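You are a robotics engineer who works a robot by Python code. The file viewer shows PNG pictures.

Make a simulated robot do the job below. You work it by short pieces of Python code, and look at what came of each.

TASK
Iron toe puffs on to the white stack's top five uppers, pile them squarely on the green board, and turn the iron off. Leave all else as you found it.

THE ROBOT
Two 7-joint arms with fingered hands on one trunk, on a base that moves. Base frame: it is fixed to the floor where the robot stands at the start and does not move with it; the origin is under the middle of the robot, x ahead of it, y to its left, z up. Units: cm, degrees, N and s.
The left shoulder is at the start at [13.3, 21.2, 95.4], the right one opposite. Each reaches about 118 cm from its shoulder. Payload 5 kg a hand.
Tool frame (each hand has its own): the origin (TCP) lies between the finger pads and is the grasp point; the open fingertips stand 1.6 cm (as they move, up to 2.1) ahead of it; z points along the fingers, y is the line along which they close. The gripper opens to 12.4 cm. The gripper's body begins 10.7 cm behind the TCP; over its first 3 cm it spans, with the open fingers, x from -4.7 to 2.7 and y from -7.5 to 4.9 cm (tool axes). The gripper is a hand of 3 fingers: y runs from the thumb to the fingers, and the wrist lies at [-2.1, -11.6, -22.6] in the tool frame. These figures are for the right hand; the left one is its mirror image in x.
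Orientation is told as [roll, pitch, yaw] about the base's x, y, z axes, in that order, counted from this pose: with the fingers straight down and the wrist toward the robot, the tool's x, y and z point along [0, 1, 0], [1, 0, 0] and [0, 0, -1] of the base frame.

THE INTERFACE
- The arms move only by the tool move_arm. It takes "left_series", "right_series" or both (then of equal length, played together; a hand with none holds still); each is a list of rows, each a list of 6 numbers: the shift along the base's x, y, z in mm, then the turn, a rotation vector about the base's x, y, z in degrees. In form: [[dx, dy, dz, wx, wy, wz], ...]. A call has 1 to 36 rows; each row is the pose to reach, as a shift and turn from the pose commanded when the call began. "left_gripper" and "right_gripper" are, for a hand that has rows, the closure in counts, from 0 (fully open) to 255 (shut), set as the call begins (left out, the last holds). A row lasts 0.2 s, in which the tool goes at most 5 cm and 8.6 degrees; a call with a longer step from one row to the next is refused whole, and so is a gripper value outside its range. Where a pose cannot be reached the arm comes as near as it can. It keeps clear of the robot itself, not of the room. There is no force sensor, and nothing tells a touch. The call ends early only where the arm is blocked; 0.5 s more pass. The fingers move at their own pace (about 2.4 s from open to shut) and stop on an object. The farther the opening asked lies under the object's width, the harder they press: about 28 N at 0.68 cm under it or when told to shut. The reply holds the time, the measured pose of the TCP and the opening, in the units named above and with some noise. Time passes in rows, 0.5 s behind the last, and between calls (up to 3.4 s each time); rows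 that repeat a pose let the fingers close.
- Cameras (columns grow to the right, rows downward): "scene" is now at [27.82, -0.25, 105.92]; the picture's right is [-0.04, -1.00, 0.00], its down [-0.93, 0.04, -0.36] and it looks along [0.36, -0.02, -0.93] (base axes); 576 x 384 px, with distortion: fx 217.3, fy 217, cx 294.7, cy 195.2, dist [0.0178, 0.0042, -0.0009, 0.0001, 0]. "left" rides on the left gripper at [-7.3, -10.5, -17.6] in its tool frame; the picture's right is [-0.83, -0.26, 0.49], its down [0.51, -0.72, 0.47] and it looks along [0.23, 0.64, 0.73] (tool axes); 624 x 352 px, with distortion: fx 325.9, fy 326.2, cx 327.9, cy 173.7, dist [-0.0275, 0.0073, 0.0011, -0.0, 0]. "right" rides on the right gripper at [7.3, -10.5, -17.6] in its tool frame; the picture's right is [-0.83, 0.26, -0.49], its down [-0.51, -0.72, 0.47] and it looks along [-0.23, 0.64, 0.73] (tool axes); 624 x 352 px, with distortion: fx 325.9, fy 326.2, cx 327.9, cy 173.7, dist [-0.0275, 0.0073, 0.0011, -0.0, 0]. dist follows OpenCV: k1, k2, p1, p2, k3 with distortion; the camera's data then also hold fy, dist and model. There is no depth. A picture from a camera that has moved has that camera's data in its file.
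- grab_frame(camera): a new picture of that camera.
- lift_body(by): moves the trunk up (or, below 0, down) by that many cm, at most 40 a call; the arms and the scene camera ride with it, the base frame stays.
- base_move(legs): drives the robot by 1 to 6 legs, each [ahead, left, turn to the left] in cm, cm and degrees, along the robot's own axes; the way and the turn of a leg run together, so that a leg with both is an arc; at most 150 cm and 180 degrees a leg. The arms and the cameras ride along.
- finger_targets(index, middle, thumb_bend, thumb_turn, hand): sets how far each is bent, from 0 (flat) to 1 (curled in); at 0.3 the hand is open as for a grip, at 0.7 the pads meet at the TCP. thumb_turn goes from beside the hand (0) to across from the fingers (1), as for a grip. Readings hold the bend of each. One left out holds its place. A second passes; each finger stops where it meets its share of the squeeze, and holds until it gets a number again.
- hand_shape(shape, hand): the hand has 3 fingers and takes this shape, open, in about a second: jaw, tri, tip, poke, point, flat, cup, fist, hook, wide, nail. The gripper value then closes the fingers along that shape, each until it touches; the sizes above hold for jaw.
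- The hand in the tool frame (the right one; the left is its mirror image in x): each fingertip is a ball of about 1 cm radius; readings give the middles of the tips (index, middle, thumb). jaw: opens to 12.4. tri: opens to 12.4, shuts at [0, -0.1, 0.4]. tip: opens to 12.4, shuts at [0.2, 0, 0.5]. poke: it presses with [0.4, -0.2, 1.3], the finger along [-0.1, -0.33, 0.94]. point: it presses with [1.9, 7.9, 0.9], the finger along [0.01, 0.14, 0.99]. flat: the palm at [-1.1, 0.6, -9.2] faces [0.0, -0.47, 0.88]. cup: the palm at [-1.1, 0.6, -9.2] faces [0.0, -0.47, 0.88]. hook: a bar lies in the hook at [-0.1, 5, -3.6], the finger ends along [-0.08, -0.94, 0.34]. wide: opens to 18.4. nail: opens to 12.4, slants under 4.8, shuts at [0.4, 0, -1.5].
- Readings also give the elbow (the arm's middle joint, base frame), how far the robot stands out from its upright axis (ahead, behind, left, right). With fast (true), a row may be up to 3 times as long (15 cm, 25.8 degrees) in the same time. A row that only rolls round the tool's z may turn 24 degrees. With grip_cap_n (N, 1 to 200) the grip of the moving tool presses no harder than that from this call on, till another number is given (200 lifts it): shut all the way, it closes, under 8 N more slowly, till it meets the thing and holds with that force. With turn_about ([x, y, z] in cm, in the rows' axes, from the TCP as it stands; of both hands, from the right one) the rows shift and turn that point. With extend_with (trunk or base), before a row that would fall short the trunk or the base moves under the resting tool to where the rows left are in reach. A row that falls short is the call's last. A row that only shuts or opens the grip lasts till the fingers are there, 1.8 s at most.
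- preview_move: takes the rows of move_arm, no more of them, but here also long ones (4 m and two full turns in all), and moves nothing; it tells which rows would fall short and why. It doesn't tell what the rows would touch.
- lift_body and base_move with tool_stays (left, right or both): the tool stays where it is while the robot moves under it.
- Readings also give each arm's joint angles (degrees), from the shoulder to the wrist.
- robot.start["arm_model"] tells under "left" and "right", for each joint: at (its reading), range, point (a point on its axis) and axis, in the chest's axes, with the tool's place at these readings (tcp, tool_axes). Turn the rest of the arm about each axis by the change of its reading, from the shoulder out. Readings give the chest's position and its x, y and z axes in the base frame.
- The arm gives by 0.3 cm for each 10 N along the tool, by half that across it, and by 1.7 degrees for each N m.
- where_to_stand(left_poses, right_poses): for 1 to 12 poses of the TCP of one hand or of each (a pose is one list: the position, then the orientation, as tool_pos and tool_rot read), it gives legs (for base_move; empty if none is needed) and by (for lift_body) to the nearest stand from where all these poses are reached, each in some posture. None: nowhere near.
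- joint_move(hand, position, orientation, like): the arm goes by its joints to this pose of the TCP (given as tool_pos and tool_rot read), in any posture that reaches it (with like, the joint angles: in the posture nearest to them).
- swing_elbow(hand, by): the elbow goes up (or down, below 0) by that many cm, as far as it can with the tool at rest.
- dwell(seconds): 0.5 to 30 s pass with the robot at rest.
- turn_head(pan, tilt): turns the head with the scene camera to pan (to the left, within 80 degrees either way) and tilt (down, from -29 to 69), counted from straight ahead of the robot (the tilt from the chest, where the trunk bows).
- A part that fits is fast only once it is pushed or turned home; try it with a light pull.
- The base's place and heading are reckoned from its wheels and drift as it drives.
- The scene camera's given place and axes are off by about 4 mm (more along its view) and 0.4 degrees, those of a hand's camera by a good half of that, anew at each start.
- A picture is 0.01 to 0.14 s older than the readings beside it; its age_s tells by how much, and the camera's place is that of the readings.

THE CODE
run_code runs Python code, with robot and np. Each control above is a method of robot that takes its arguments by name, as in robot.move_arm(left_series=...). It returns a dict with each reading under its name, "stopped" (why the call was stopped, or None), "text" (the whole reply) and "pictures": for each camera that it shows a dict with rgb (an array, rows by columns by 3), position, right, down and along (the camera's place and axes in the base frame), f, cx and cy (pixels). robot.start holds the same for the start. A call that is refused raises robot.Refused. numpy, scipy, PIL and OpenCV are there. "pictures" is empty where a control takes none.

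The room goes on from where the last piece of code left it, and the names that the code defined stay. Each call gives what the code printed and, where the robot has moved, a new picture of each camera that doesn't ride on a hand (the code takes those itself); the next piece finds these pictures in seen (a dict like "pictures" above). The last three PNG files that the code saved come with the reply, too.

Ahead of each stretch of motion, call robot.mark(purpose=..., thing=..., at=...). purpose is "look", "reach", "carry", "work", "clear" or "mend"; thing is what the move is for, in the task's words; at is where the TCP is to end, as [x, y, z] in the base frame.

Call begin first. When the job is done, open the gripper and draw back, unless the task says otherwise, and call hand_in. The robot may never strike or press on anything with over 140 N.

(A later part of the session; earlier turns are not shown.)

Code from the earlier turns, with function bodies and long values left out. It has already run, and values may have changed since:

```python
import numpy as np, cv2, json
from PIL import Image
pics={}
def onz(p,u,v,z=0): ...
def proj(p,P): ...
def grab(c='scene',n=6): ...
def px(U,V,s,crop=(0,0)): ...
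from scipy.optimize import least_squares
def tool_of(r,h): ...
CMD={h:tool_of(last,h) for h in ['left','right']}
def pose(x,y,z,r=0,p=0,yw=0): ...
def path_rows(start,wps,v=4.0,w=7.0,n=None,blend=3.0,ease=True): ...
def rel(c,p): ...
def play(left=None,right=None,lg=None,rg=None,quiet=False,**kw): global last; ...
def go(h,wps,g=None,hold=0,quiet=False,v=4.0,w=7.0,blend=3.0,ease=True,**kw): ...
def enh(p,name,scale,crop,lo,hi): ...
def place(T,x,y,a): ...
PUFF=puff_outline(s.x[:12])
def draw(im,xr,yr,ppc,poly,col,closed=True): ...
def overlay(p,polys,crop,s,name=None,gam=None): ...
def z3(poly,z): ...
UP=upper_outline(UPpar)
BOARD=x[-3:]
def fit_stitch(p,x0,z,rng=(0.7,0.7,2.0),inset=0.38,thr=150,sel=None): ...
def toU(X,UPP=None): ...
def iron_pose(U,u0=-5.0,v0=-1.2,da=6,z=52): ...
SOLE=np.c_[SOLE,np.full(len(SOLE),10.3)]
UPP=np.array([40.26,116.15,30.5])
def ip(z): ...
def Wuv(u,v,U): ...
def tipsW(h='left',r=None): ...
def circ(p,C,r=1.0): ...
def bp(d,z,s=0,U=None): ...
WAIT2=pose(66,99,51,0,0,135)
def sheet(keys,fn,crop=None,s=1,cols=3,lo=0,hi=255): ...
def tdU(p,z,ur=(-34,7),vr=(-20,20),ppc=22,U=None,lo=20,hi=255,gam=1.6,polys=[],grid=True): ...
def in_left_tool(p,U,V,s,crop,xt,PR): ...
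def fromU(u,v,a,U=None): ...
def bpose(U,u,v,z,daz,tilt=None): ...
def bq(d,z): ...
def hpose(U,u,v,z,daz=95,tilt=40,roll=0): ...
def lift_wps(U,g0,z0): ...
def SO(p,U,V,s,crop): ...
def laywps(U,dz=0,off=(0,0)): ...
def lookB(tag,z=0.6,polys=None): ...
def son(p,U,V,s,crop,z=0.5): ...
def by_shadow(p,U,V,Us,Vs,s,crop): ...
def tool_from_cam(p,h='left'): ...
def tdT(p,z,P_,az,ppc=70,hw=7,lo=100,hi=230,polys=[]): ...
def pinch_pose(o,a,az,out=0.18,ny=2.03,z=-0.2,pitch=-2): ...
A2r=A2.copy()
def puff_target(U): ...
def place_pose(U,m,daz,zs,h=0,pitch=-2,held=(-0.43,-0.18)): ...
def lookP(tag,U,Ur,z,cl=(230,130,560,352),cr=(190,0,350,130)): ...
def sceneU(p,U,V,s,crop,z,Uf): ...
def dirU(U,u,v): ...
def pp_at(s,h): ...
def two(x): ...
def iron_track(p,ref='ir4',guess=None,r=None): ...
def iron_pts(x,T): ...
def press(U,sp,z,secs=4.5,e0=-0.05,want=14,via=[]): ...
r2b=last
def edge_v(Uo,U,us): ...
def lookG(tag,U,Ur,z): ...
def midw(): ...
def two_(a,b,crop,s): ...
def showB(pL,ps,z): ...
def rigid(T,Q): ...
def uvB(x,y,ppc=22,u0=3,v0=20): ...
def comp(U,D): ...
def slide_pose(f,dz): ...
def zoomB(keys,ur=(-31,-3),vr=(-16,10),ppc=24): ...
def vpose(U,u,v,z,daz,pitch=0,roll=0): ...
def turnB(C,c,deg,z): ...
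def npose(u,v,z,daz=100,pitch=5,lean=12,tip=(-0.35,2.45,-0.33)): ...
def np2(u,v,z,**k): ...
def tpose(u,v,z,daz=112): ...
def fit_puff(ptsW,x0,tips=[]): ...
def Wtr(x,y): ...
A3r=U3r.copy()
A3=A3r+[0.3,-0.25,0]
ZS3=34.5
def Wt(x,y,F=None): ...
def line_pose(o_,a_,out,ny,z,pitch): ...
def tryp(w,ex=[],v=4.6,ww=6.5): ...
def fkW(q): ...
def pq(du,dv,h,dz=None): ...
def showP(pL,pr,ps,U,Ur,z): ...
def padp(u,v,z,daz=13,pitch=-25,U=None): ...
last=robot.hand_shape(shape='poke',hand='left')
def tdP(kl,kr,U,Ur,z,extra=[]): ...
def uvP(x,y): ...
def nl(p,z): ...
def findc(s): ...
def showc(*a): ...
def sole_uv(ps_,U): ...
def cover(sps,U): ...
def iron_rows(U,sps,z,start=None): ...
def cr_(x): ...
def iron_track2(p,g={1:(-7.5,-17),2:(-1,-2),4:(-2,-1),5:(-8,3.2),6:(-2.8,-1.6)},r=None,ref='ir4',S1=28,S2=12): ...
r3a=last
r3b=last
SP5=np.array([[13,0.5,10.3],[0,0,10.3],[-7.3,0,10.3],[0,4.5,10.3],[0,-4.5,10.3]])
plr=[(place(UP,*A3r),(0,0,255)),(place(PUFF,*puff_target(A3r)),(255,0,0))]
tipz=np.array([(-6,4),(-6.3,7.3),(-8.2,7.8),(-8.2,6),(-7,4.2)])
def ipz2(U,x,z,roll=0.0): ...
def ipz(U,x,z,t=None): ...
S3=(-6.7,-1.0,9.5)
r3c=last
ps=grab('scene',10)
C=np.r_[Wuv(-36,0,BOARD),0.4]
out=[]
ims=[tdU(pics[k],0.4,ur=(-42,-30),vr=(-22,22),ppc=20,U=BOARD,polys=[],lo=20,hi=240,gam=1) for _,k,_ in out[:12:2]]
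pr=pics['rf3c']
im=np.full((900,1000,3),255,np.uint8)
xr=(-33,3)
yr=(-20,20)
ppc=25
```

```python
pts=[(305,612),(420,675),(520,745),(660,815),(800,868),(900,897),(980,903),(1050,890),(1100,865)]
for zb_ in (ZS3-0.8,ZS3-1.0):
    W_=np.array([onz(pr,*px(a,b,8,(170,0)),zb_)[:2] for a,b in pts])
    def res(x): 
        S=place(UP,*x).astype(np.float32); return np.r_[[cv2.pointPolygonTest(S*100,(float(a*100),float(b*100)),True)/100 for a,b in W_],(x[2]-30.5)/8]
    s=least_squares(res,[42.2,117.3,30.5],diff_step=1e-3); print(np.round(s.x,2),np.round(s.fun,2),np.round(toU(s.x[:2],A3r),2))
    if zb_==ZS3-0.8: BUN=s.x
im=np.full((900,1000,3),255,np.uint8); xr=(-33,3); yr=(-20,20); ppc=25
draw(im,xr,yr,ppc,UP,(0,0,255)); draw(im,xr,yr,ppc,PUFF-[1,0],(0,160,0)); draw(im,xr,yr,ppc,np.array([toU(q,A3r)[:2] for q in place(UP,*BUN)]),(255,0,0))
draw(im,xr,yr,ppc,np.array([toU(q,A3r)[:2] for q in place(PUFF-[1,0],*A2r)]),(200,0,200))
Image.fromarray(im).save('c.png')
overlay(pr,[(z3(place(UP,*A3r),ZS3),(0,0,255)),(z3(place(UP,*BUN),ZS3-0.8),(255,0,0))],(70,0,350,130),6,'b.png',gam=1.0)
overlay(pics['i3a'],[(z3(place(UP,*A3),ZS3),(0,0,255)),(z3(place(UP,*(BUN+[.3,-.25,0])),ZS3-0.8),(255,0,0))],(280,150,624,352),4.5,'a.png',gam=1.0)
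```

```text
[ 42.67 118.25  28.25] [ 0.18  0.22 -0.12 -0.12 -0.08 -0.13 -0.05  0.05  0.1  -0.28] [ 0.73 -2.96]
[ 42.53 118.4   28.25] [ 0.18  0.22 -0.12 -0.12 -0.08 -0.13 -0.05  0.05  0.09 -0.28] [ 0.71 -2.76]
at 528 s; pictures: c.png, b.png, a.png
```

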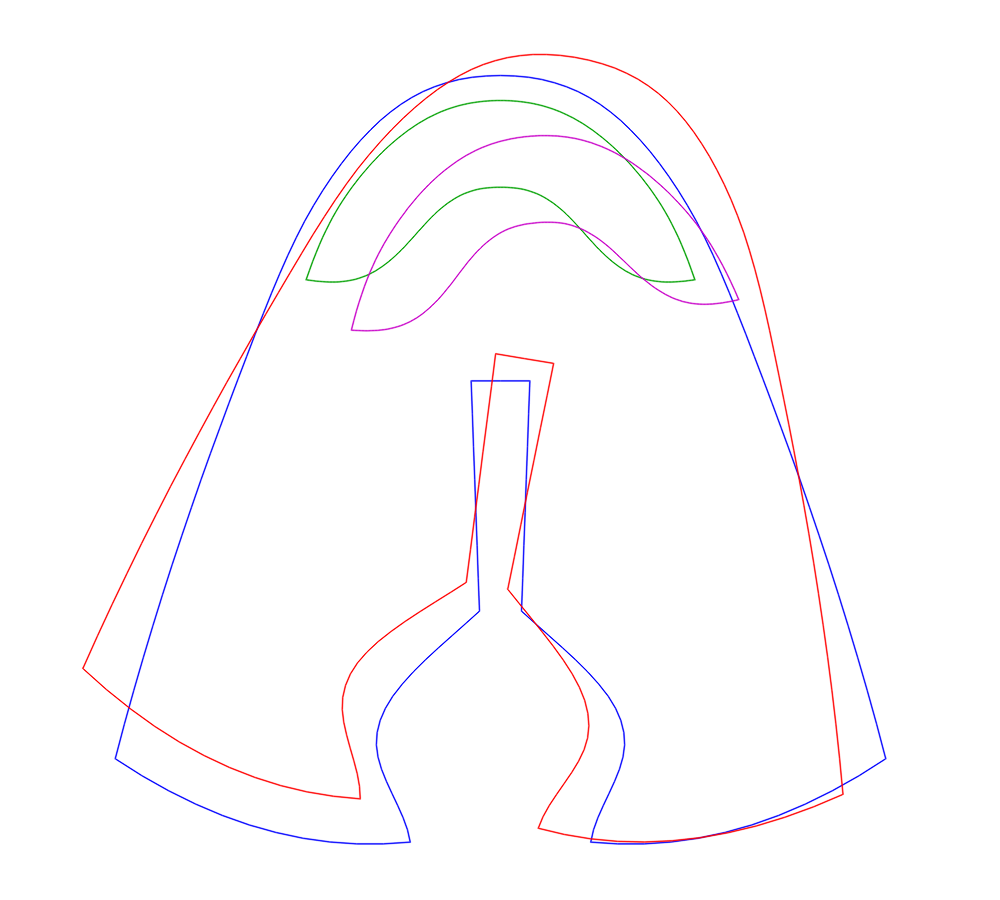

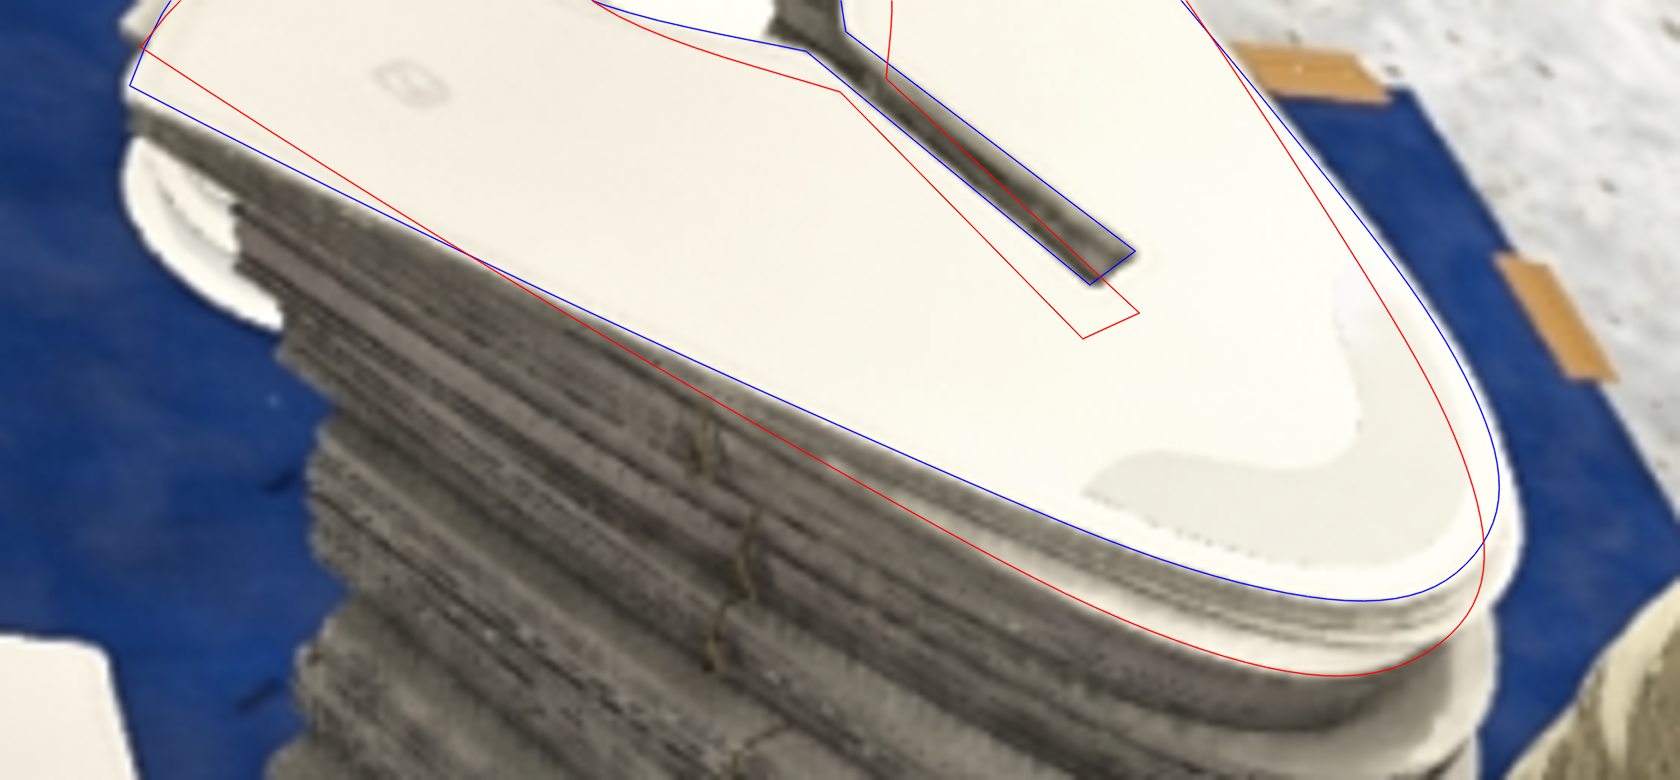

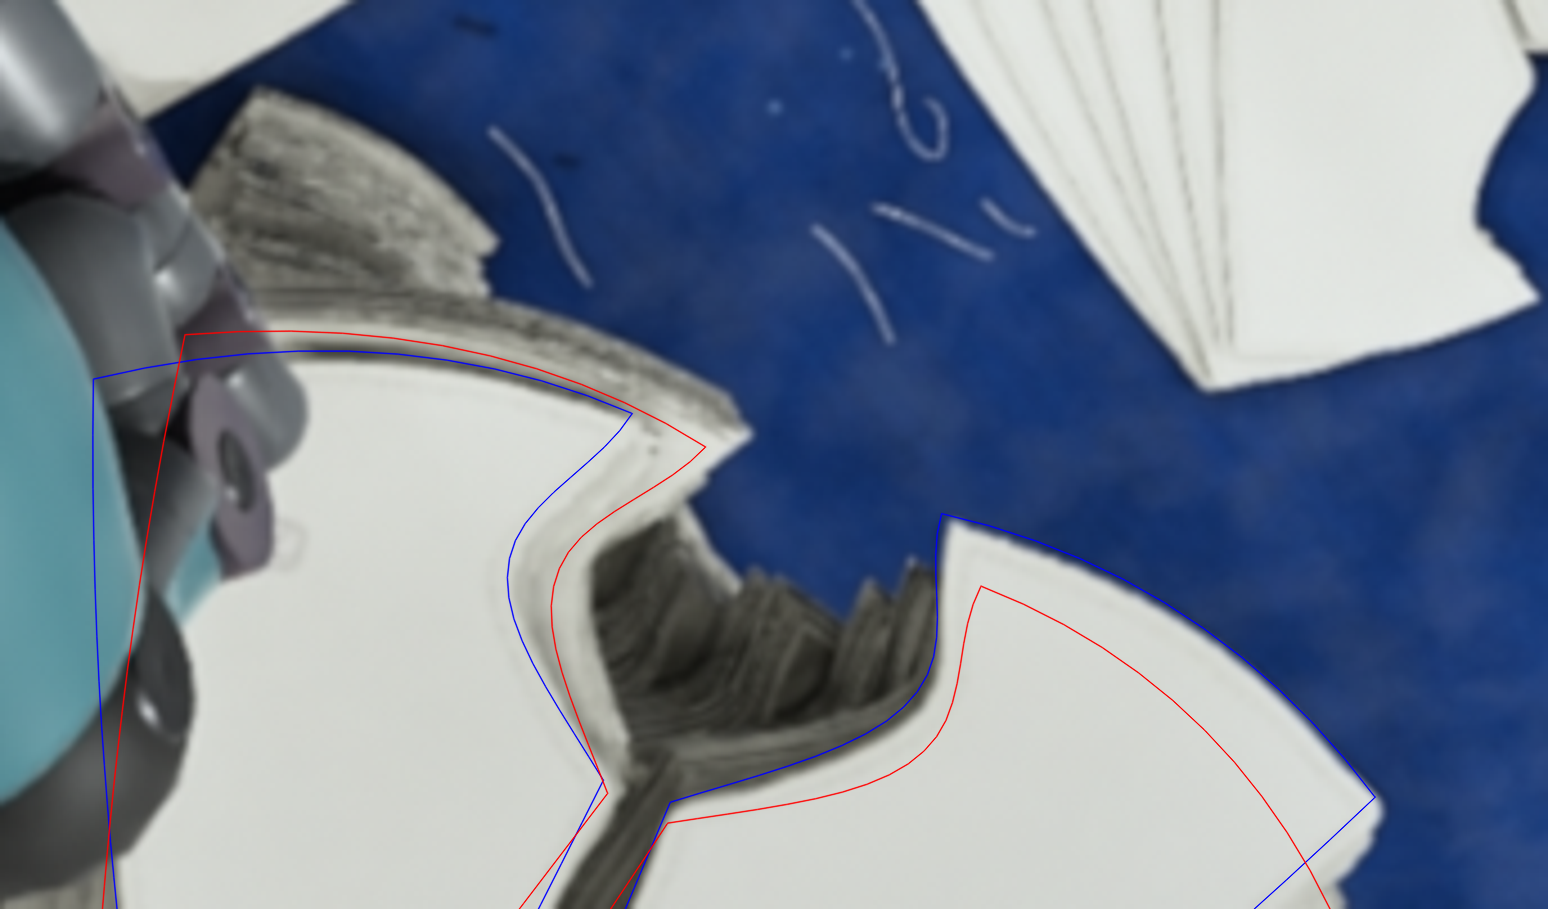

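```python
IROLL=0.0; ITILT=5.5; ISH=0.7
def iron_rows2(U,sp,z):
    return path_rows(CMD['right'],[pose(55,107,52,0,0,110),ipz(U,sp,51),ipz(U,sp,46.6)],v=4.5,w=8,blend=2.5)+[ipz(U,sp,z)]
for sp in [(-7,3.5,20),(-7,3.5,30),(-7.2,3.5,40),(-7.2,4,50),(-7.5,4.2,65),(-8,4.5,80)]:
    S=sole_uv(iron_pose(A3r,*sp),A3r).astype(np.float32)
    rr=iron_rows2(A3r,sp,42.2)
    print(sp,np.round([cv2.pointPolygonTest(S,(float(a),float(b)),True) for a,b in tipz],1),np.round(rr[-1][0],1),robot.preview_move(right_series=[rel(CMD['right'],p) for p in rr])['text'].split('\n')[0][:150])
```

```text
(-7, 3.5, 20) [3.4 2.1 3.5 3.8 4.2] [ 32.4 118.8  42.2] right hand would fall short: row 12, 13, 14 (row 12: joint 2 at its end (1 is at the shoulder); short by 1.0 cm and 0.0 degrees; another posture of th
(-7, 3.5, 30) [3.4 1.7 2.8 4.  4.1] [ 32.3 118.8  42.2] every row is in reach
(-7.2, 3.5, 40) [3.3 1.1 2.  3.4 3.9] [ 32.2 118.6  42.2] every row is in reach
(-7.2, 4, 50) [3.8 1.3 1.9 3.4 4.2] [ 31.9 118.9  42.2] every row is in reach
(-7.5, 4.2, 65) [4.1 1.2 1.3 3.  4.3] [ 31.5 118.8  42.2] every row is in reach
(-8, 4.5, 80) [4.6 1.5 1.2 3.  4.6] [ 30.9 118.7  42.2] every row is in reach
at 528 s; pictures: scene
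```

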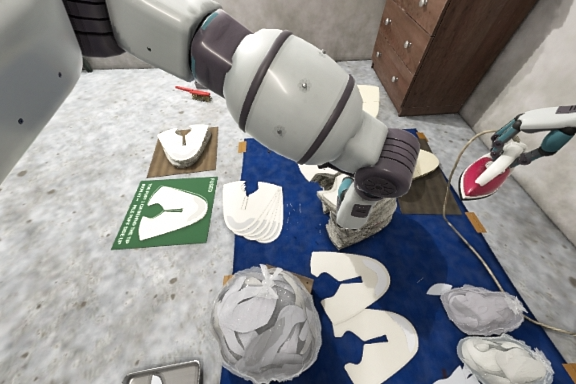

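```python
S4=(-6.8,3.9,32)
Pl,Rl=tool_of(last,'left'); print('left wrist',np.round(Pl+Rl@[2.1,-11.6,-22.6],1),'cam',np.round(Pl+Rl@[-7.3,-10.5,-17.6],1))
p_=ipz(A3r,S4,43); print('right wrist',np.round(p_[0]+p_[1]@[-2.1,-11.6,-22.6],1),'cam',np.round(p_[0]+p_[1]@[7.3,-10.5,-17.6],1))
p_=ipz(A3r,S3,43); print('before: right wrist',np.round(p_[0]+p_[1]@[-2.1,-11.6,-22.6],1),'cam',np.round(p_[0]+p_[1]@[7.3,-10.5,-17.6],1))
```

```text
left wrist [23.9 79.5 69.5] cam [14.7 83.  65.5]
right wrist [ 28.4 108.2  65.7] cam [ 20.3 112.2  59.8]
before: right wrist [ 27.6 106.8  65.7] cam [ 21.7 113.6  59.8]
at 528 s; pictures: none, as the robot has not moved
```

```python
rows=path_rows(CMD['right'],[pose(52,110,52,0,0,108),ipz(A3r,S4,50),ipz(A3r,S4,45.6)],v=3,w=6,blend=2.5)
t=robot.preview_move(right_series=[rel(CMD['right'],p) for p in rows+[ipz(A3r,S4,42.2)]])['text']; print(len(rows),t[:150]); assert t.startswith('every')
robot.mark(purpose='mend',thing='toe puff 3 (press the unfused tip)',at=[float(v) for v in np.round(ipz(A3r,S4,43.0)[0],1)])
play(right=rows); print(last['right_fingertips'])
pr=grab('right',4); pics['ri3d']=pr
x,g_,XI=iron_track2(pr,g={1:(5,-22),2:(5,-8),4:(4,-7.5),5:(0,-6),6:(6,-10)},r=last,S1=50,S2=20); print(np.round([toU(q,A3r) for q in XI(SP5)],2))
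overlay(pr,[(z3(place(UP,*A3r),ZS3),(0,0,255)),(z3(place(PUFF,*puff_target(A3r)),ZS3+0.1),(255,0,0)),(XI(SOLE),(0,255,0))],(0,100,450,352),3,'a.png',gam=1.2)
```

```text
17 every row is in reach
right fingertips at the last pose, as now bent (base frame): [[32.0, 120.9, 41.7], [34.1, 120.0, 42.0], [31.6, 117.5, 41.9]]
left [22.24, 89.34, 46.08] [0.1, 49.7, -92.3] w 0.0 q [146.0, 12.4, -116.6, 116.6, 73.0, -68.0, -69.4] cmd-err [ 0.07  0.13 -0.11]
right [32.27, 119.25, 45.56] [-5.4, 0.1, 71.0] w 1.56 q [-45.0, 146.6, 75.2, 85.0, 50.2, -67.3, 78.3] cmd-err [ 0.03  0.07 -0.06]
t 532.8 base [8.23, 22.49, 85.6] chest [9.58, 37.51, 85.01] stopped None
[[0.9, 1.44, 0.38], [-1.61, 1.32, 0.41], [0.06, -1.71, 0.36]]
1 [  5.25 -24.  ] 0.99; 2 [  7.   -11.25] 0.91; 4 [  5.5  -10.75] 0.67; 5 [  2.25 -11.  ] 0.34; 6 [  7.75 -11.25] 0.79; 
fit [-0.25  0.05 -1.2  -4.2   7.16  1.22] [ 0.1  0.4 -0.2  0.1  0.1  0.8 -0.4 -0.2  0.3 -1.1]
[[-12.87  16.19  36.95]
 [ -6.33   4.95  36.51]
 [ -2.43  -1.21  36.28]
 [ -2.54   7.35  36.83]
 [-10.13   2.56  36.18]]
at 533 s; pictures: scene, a.png
```

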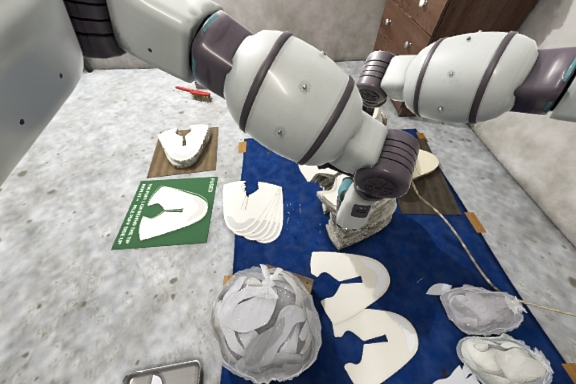

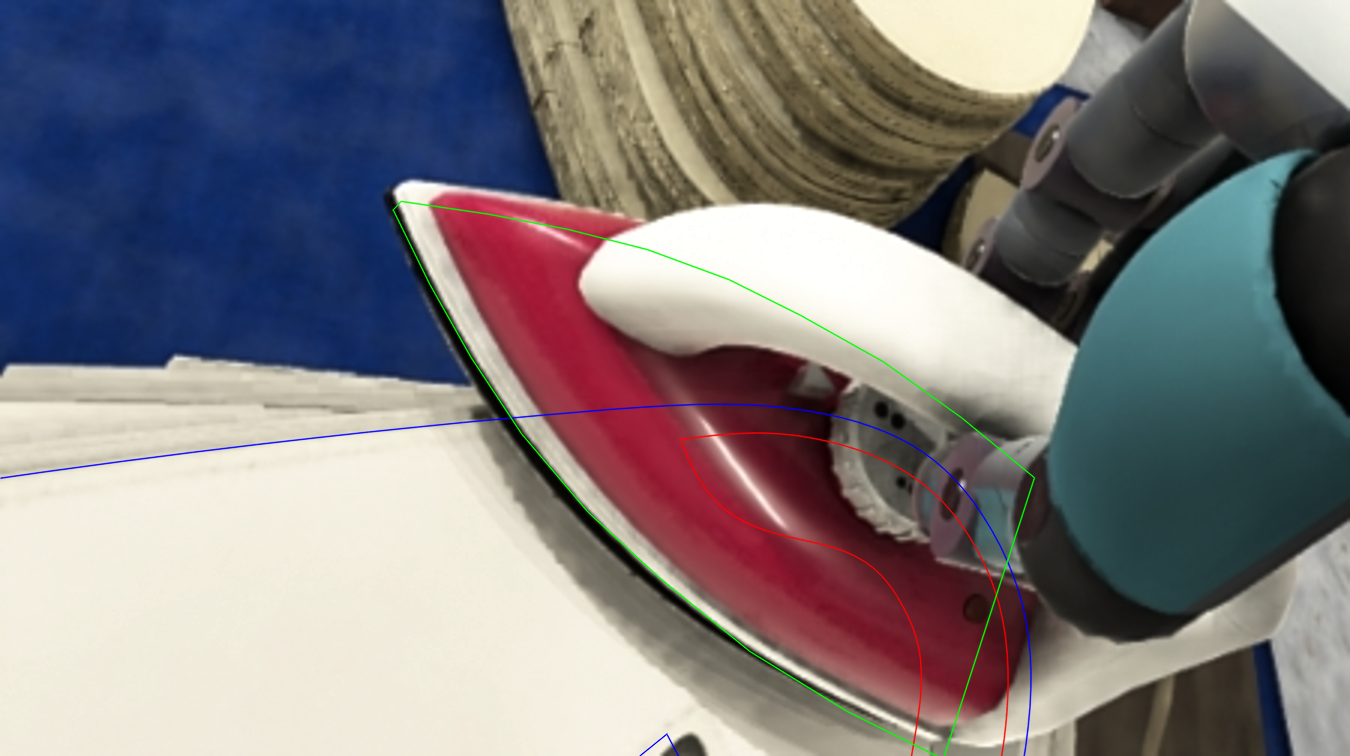

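```python
def press2(U,sp,z,secs=5.0,e0=-0.05,want=15,via=[],zmin=None,tag=None):
    zmin=z-1.1 if zmin is None else zmin
    rows=path_rows(CMD['right'],via+[ipz(U,sp,z+1.2)],v=2,w=4,blend=0.7)
    rows+=path_rows(rows[-1],[ipz(U,sp,z)],v=0.6)
    play(right=rows,quiet=True); t0=last['clock']-0.6; log=[]
    while True:
        F=((tool_of(last,'right')[0]-CMD['right'][0])[2]-e0)/0.03; log.append((round(z,2),round(F),last['right_gripper_width']))
        left_=secs-(last['clock']-t0)
        if left_<0.6: break
        z2=max(zmin,z-np.clip((want-F)*0.03+0.03,-0.15,0.35))
        n=max(1,min(4,int(round((left_-0.5)/0.2))))
        play(right=[ipz(U,sp,z+(z2-z)*min(1,(k+1)/2)) for k in range(n)],quiet=True); z=z2
    print(log,'t %.1f'%(last['clock']-t0),last['right_fingertips'])
    return z,grab('right',1)
IROLL=3.5; ITILT=6.8; S4=(-7.3,3.4,32)
t=robot.preview_move(right_series=[rel(CMD['right'],p) for p in [ipz(A3r,S4,44.3),ipz(A3r,S4,42)]])['text']; print(t[:150]); assert t.startswith('every')
zp,pics['pr3d']=press2(A3r,S4,43.0); r3d=last
robot.mark(purpose='clear',thing='iron',at=[66,99,51])
go('right',[ipz(A3r,S4,49),pose(52,109,52,0,0,108),WAIT2],v=3.0,w=6,blend=2.5); print(last['right_fingertips'])
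pr=grab('right',10); pics['rf3d']=pr
x,g_,XI=iron_track2(pics['pr3d'],g={1:(5,-22),2:(6,-10),4:(5,-10),5:(2,-9),6:(7,-11)},r=r3d,S1=60,S2=24); print(np.round([toU(q,A3r) for q in XI(SP5)],2))
Image.fromarray(tdU(pr,ZS3+0.1,ur=(-11,3),vr=(-10,10),ppc=50,U=A3r,polys=plr,lo=120,hi=255,gam=2.5)).save('a.png')
Image.fromarray(np.vstack([np.hstack([cr_(pics['ri3d']['rgb']),cr_(pics['pr3d']['rgb'])]),np.hstack([cr_(pics['rf3c']['rgb']),cr_(pics['rf3d']['rgb'])])])).save('b.png')
```

```text
right hand would fall short: row 1, 2 (row 1: joint 2 at its end (1 is at the shoulder); short by 0.4 cm and 1.0 degrees; another posture of the arm r
Traceback (most recent call last):
  File "code267", line 16, in <module>
    t=robot.preview_move(right_series=[rel(CMD['right'],p) for p in [ipz(A3r,S4,44.3),ipz(A3r,S4,42)]])['text']; print(t[:150]); assert t.startswith('every')
                                                                                                                                        ~~~~~~~~~~~~^^^^^^^^^
AssertionError
at 533 s; pictures: scene
```

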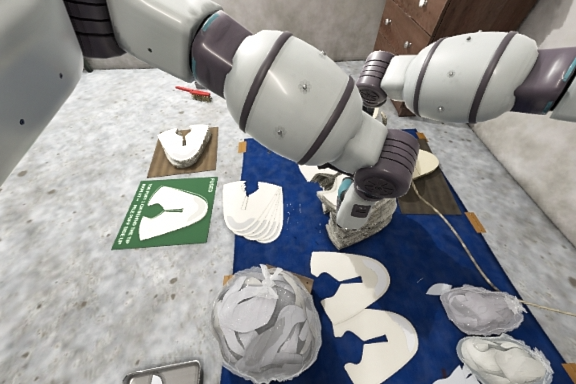

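```python
print(robot.start['arm_model']['right']['range'])
for ir in (3.5,2.5):
  IROLL=ir
  for sp in [(-7.3,3.4,36),(-7.3,3.6,40),(-7.3,3.8,46),(-7.0,3.2,36)]:
    print(ir,sp,robot.preview_move(right_series=[rel(CMD['right'],p) for p in [ipz(A3r,sp,44.3),ipz(A3r,sp,42)]])['text'][:130].split('\n')[0])
```

```text
[[-66.0, 170.0], [-23.0, 147.0], [-147.0, 147.0], [2.0, 144.0], [-164.0, 164.0], [-115.0, 115.0], [-172.0, 172.0]]
3.5 (-7.3, 3.4, 36) every row is in reach
3.5 (-7.3, 3.6, 40) every row is in reach
3.5 (-7.3, 3.8, 46) every row is in reach
3.5 (-7.0, 3.2, 36) every row is in reach
2.5 (-7.3, 3.4, 36) every row is in reach
2.5 (-7.3, 3.6, 40) every row is in reach
2.5 (-7.3, 3.8, 46) every row is in reach
2.5 (-7.0, 3.2, 36) every row is in reach
at 533 s; pictures: scene
```

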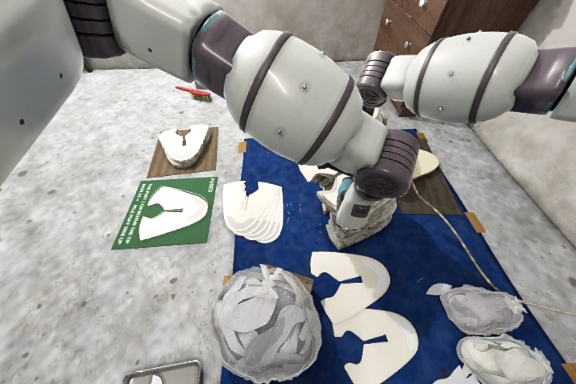

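```python
IROLL=3.5; ITILT=6.8; S4=(-7.3,3.9,44)
zp,pics['pr3d']=press2(A3r,S4,43.0); r3d=last; print(r3d['right_joint angles'])
robot.mark(purpose='clear',thing='iron',at=[66,99,51])
go('right',[ipz(A3r,S4,49),pose(52,109,52,0,0,112),WAIT2],v=3.0,w=6,blend=2.5); print(last['right_fingertips'])
pr=grab('right',10); pics['rf3d']=pr
x,g_,XI=iron_track2(pics['pr3d'],g={1:(5,-22),2:(6,-10),4:(5,-10),5:(2,-9),6:(7,-11)},r=r3d,S1=60,S2=24); print(np.round([toU(q,A3r) for q in XI(SP5)],2))
Image.fromarray(tdU(pr,ZS3+0.1,ur=(-11,3),vr=(-10,10),ppc=50,U=A3r,polys=plr,lo=120,hi=255,gam=2.5)).save('a.png')
Image.fromarray(np.vstack([np.hstack([cr_(pics['ri3d']['rgb']),cr_(pics['pr3d']['rgb'])]),np.hstack([cr_(pics['rf3c']['rgb']),cr_(pics['rf3d']['rgb'])])])).save('b.png')
print(r3a['right_joint angles'],r3b['right_joint angles'],r3c['right_joint angles'],r2b['right_joint angles'])
```

```text
[(43.0, 8, 1.55), (np.float64(42.75), 5, 1.51), (np.float64(42.41), 6, 1.11), (np.float64(42.11), 12, 1.02), (np.float64(41.98), 12, 1.01)] t 4.6 [[0.82, 1.02, 0.38], [-1.53, 0.63, 0.18], [-0.03, -1.2, 0.21]]
[-49.4, 146.6, 78.9, 81.8, 51.7, -61.5, 63.5]
left [22.2, 89.42, 46.13] [0.1, 49.7, -92.3] w 0.0 q [146.2, 12.5, -116.5, 116.8, 73.2, -68.2, -69.4] cmd-err [ 0.03  0.21 -0.06]
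right [66.05, 98.98, 51.12] [0.1, 0.0, 135.0] w 0.86 q [-47.9, 104.2, 85.1, 86.8, 117.2, -52.6, -50.2] cmd-err [ 0.05 -0.02  0.12]
t 543.6 base [8.23, 22.49, 85.6] chest [9.52, 37.62, 84.73] stopped None
[[0.87, 0.84, 0.23], [-1.48, 0.53, 0.37], [0.09, -1.18, 0.23]]
1 [  1.25 -17.5 ] 0.99; 2 [ 9.5  -5.75] 0.54; 4 [  6.   -14.75] 0.34; 5 [ 2.25 -5.  ] 0.24; 6 [ 12.5 -14. ] 0.62; 
fit [-0.65  1.37 -0.89  7.22  8.68  2.38] [ 0.7 -0.5 -0.7 -5.4  2.6  3.9 -0.2 -0.4 -2.8  2.5]
[[-16.06  14.3   33.34]
 [ -7.77   4.28  33.05]
 [ -2.91  -1.17  32.84]
 [ -4.48   7.24  32.25]
 [-11.06   1.31  33.85]]
[-38.7, 146.1, 63.0, 87.6, 56.2, -76.0, 102.0] [-50.1, 146.7, 80.9, 82.5, 46.8, -78.9, 88.0] [-49.3, 145.6, 78.8, 88.0, 46.6, -83.9, 97.3] [-40.2, 146.9, 66.2, 87.8, 53.1, -71.9, 95.5]
at 544 s; pictures: scene, a.png, b.png
```

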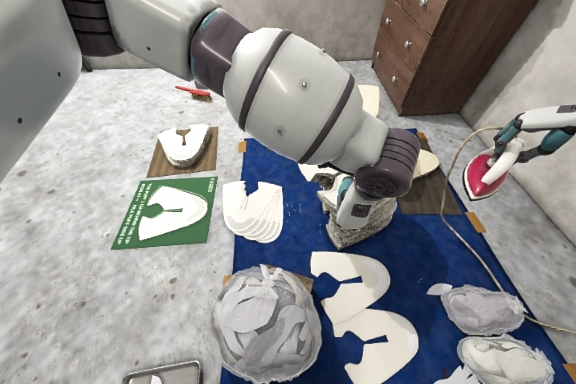

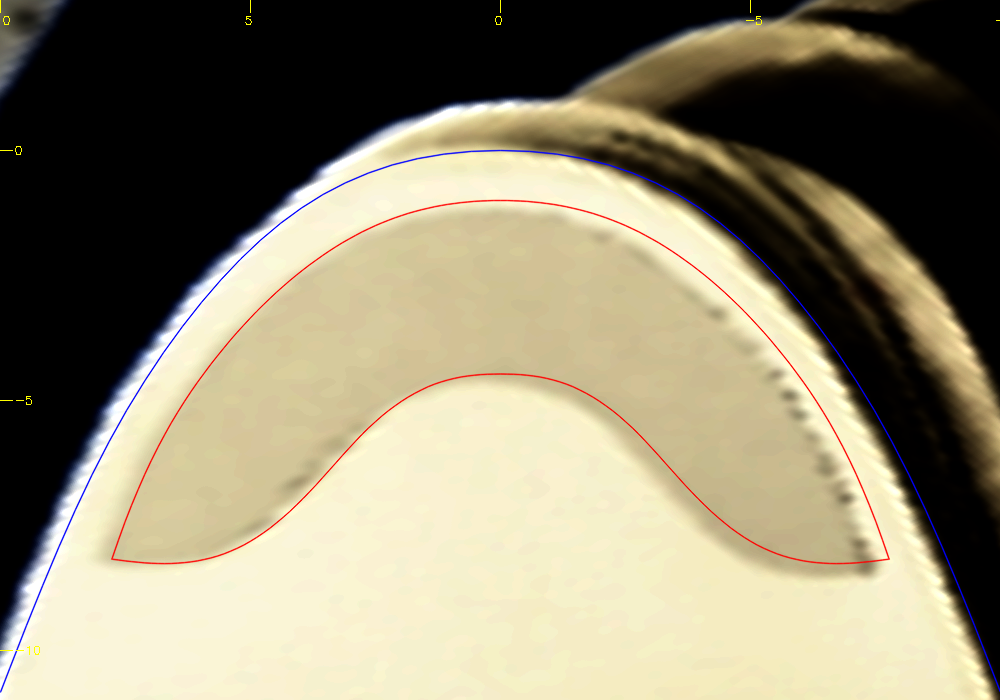

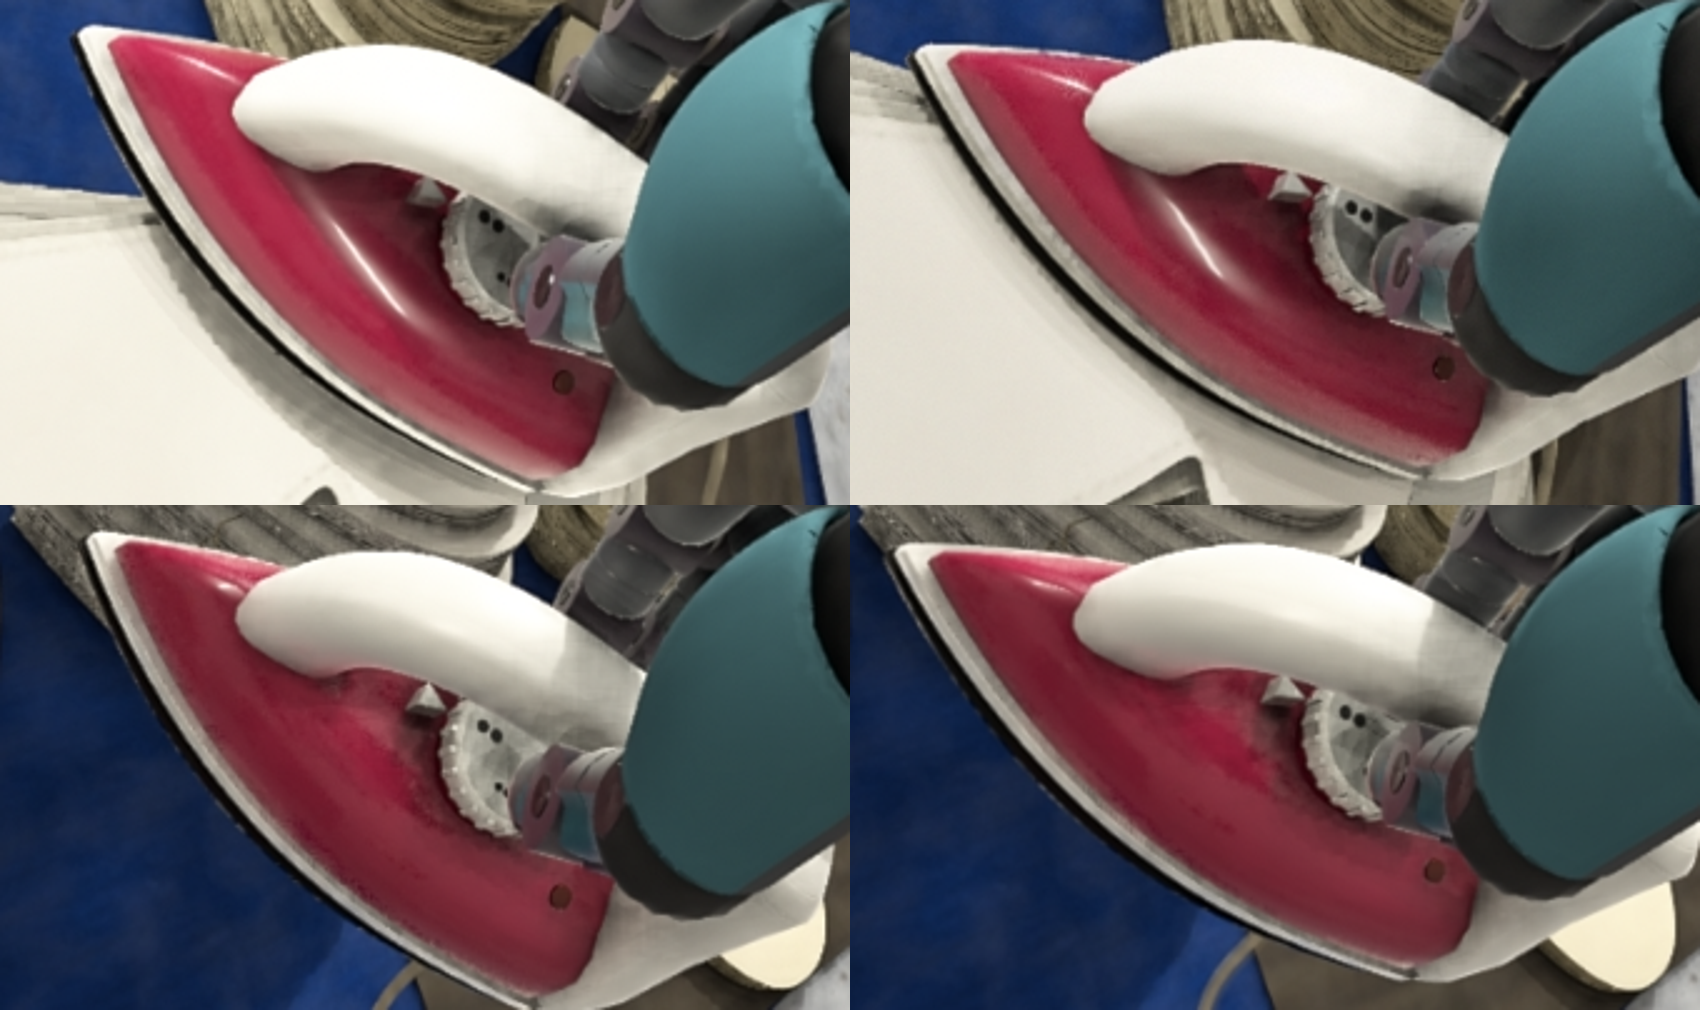

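```python
pL=grab('left',20); pics['k3']=pL; pr=pics['rf3d']
A3n,sc,md=fit_stitch(pL,A3,ZS3,rng=(0.6,0.6,1.5)); print('left',A3n,sc,md)
A3rn,sc,md=fit_stitch(pr,A3r,ZS3,rng=(0.6,0.6,1.5)); print('right',A3rn,sc,md)
hp=[(752,435),(700,478),(600,552),(590,600),(605,680),(300,320),(450,327),(600,368),(700,408)]
Wh=np.array([onz(pics['i3a'],*px(a,b,4.5,(280,150)),ZS3-0.8)[:2] for a,b in hp])-[.3,-.25]
Wt=np.array([onz(pics['rf3c'],*px(a,b,8,(170,0)),ZS3-0.8)[:2] for a,b in pts])
def res(x):
    S=place(UP,*x); r=[cv2.pointPolygonTest((S*100).astype(np.float32),(float(a*100),float(b*100)),True)/100 for a,b in np.r_[Wh[1:],Wt]]
    return np.r_[r,place(np.array([[-30.7,-3.6]]),*x)[0]-Wh[0]]
s=least_squares(res,BUN,diff_step=1e-3); print(np.round(s.x,2),np.round(s.fun,2)); BUN=s.x
print('bundle corner in A3',np.round(toU(Wuv(-27.3,-15.4,BUN),A3rn),2))
Image.fromarray(np.hstack([tdU(pL,ZS3,ur=(-35,-20),vr=(-19,1),ppc=42,U=A3n,polys=[(place(UP,*A3n),(0,0,255))],lo=40,hi=240,gam=1.3),tdU(pr,ZS3,ur=(-35,-20),vr=(-19,1),ppc=42,U=A3rn,polys=[(place(UP,*A3rn),(0,0,255))],lo=40,hi=255,gam=1.3)])).save('a.png')
overlay(pr,[(z3(place(UP,*A3rn),ZS3),(0,0,255)),(z3(place(UP,*BUN),ZS3-0.8),(255,0,0))],(70,0,150,60),16,'b.png',gam=1.0)
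```

```text
left [ 40.75 120.22  37.35] -952.4252526875015 -87.42861465792575
right [ 39.97 120.44  38.  ] -767.82572739701 -19.07541612212526
[ 42.77 117.44  25.12] [ 0.13  0.05 -0.12 -0.26  0.24  0.04  0.01 -0.17  0.01  0.16 -0.1  -0.05  0.01 -0.08 -0.11 -0.15 -0.17  0.17  0.27]
bundle corner in A3 [-29.68 -13.02]
at 544 s; pictures: a.png, b.png
```

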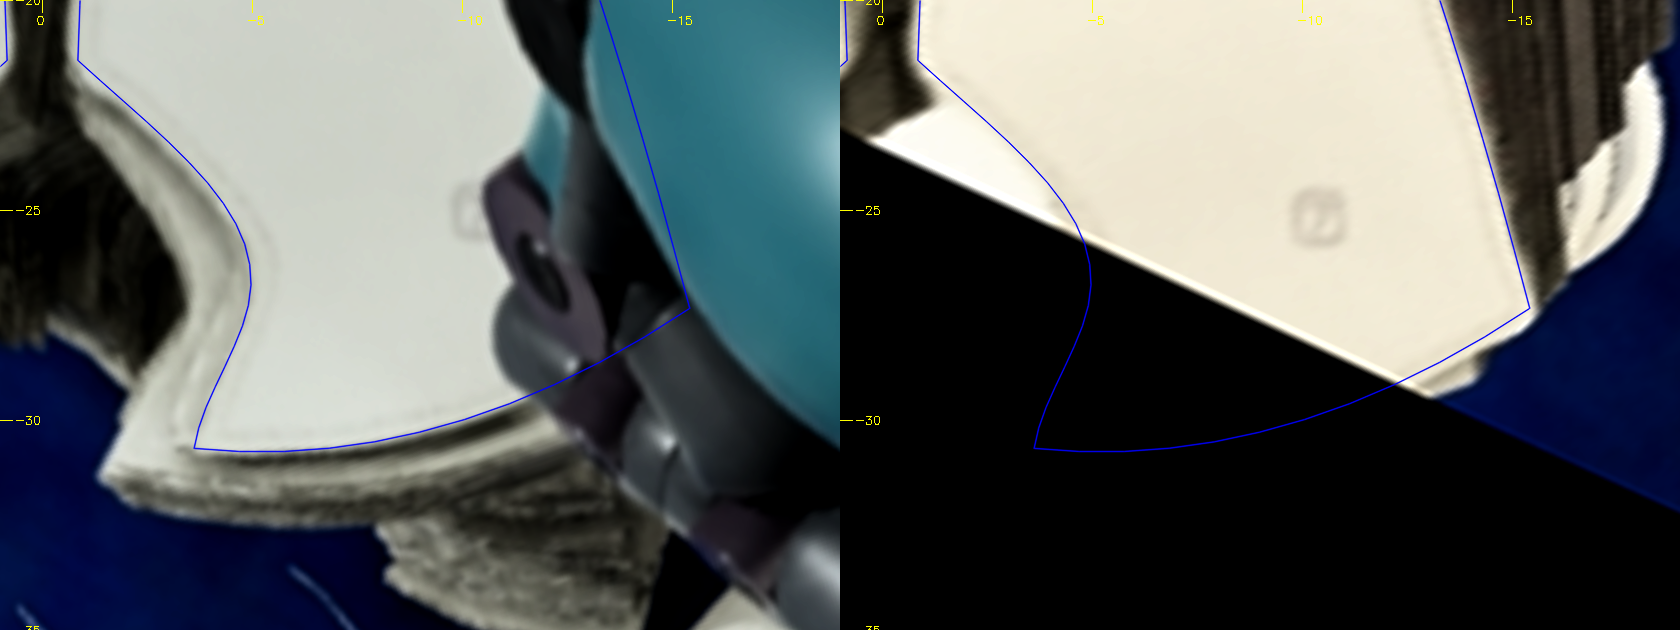

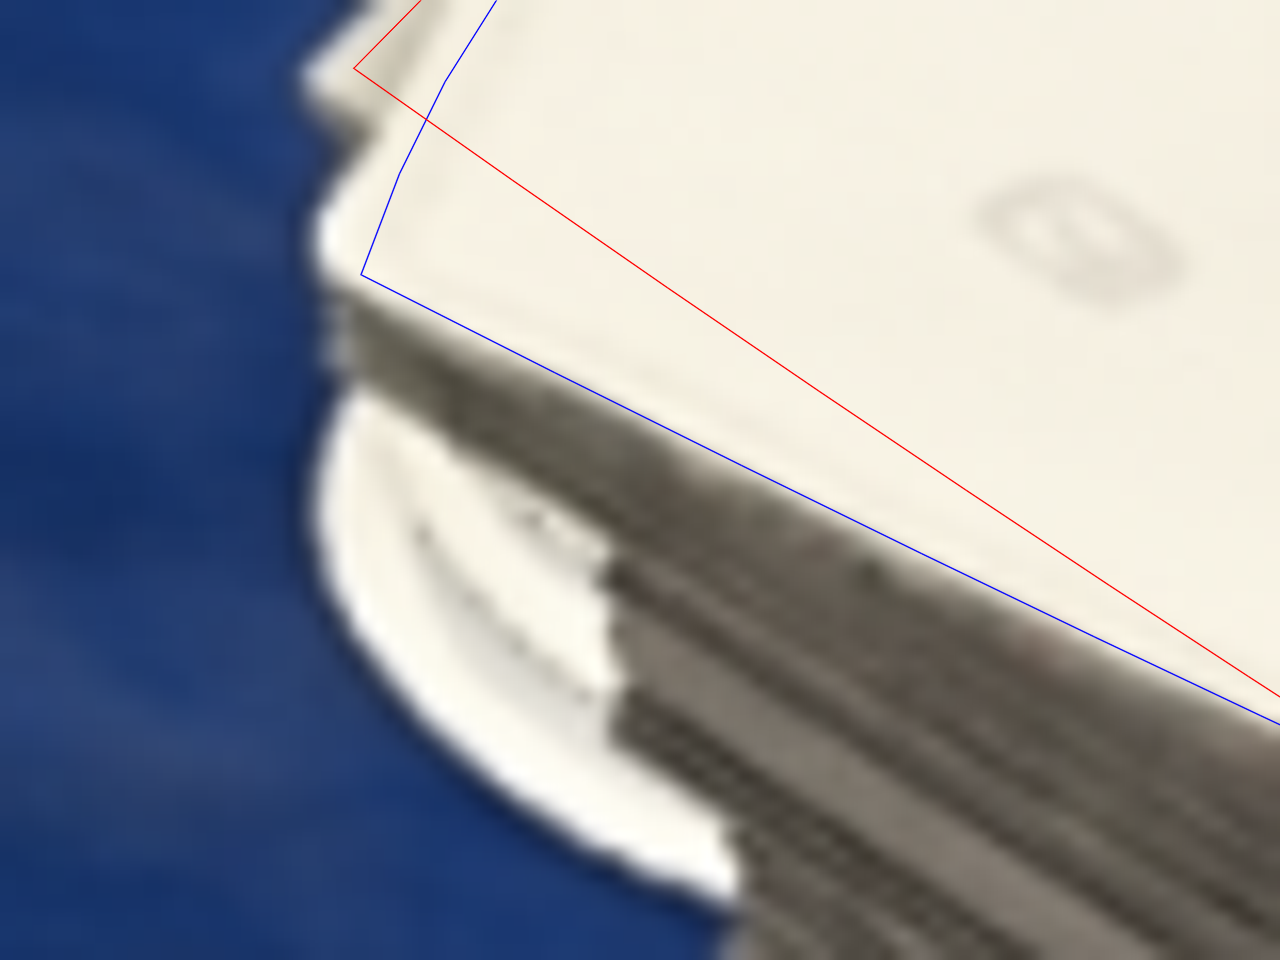

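```python
A3=np.array([40.52,120.28,37.6]); A3r=A3rn
Hs=UP[(UP[:,0]<-27)&(UP[:,1]<-10)]; print(np.round(Hs,2))
EC=np.array([-28.1,-14.1]); nC=np.array([-0.85,-0.53])
pre=bpose(A3,*(EC+nC*2.0),ZS3-1.15,80)
wps=[bpose(A3,-32,-18,38,72),pre]
rows=path_rows(CMD['left'],wps,v=2.4,w=5,blend=2.0)
t=robot.preview_move(left_series=[rel(CMD['left'],p) for p in rows])['text']; print(len(rows),t[:200]); assert t.startswith('every')
robot.mark(purpose='reach',thing='upper 3',at=[float(v) for v in np.round(bpose(A3,-6.8,-5.5,ZS3+1.75,95)[0],1)])
last=robot.hand_shape(shape='jaw',hand='left')
play(left=rows,lg=193)
print(last['left_fingertips'],np.round([toU(t,A3) for t in tipsW()],2))
pL=grab('left',12); pics['k3b']=pL; pr=grab('right',10); pics['rk3b']=pr
A3b,sc,md=fit_stitch(pL,A3,ZS3,rng=(0.5,0.5,1)); print(A3b,sc,md)
overlay(pL,[(circ(pL,t),(255,0,0)) for t in tipsW()]+[(z3(place(UP,*A3),ZS3),(0,200,0))],(250,150,470,352),5.5,'b.png',gam=1.5)
overlay(pr,[(circ(pr,t),(255,0,0)) for t in tipsW()]+[(z3(place(UP,*A3r),ZS3),(0,200,0))],(40,0,140,60),14,'a.png',gam=1.0)
```

```text
[[-29.98 -10.05]
 [-29.6  -11.12]
 [-29.15 -12.19]
 [-28.62 -13.26]
 [-28.01 -14.34]
 [-27.33 -15.41]]
9 every row is in reach
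left fingertips at the last pose, as now bent (base frame): [[23.8, 90.6, 35.1], [27.3, 87.6, 39.4], [25.2, 87.1, 38.9]]
left [24.31, 90.58, 35.28] [0.1, 50.0, -62.0] w 3.14 q [132.3, 5.5, -115.2, 100.0, 69.2, -74.5, -46.1] cmd-err [ 0.08  0.05 -0.26]
right [66.03, 98.97, 51.1] [0.1, 0.0, 135.0] w 0.86 q [-48.0, 104.3, 85.1, 86.7, 117.3, -52.6, -50.2] cmd-err [ 0.03 -0.03  0.1 ]
t 547.1 base [8.23, 22.49, 85.6] chest [9.53, 37.48, 84.88] stopped None
[[-0.88, 2.28, 0.42], [1.52, 2.34, 0.42], [-0.04, -2.38, 0.33]] [[-32.02 -14.62  33.26]
 [-29.66 -15.06  33.22]
 [-30.71 -11.88  36.89]]
[ 40.51 120.49  38.25] -285.4919538409607 -37.273814649892444
at 547 s; pictures: scene, b.png, a.png
```

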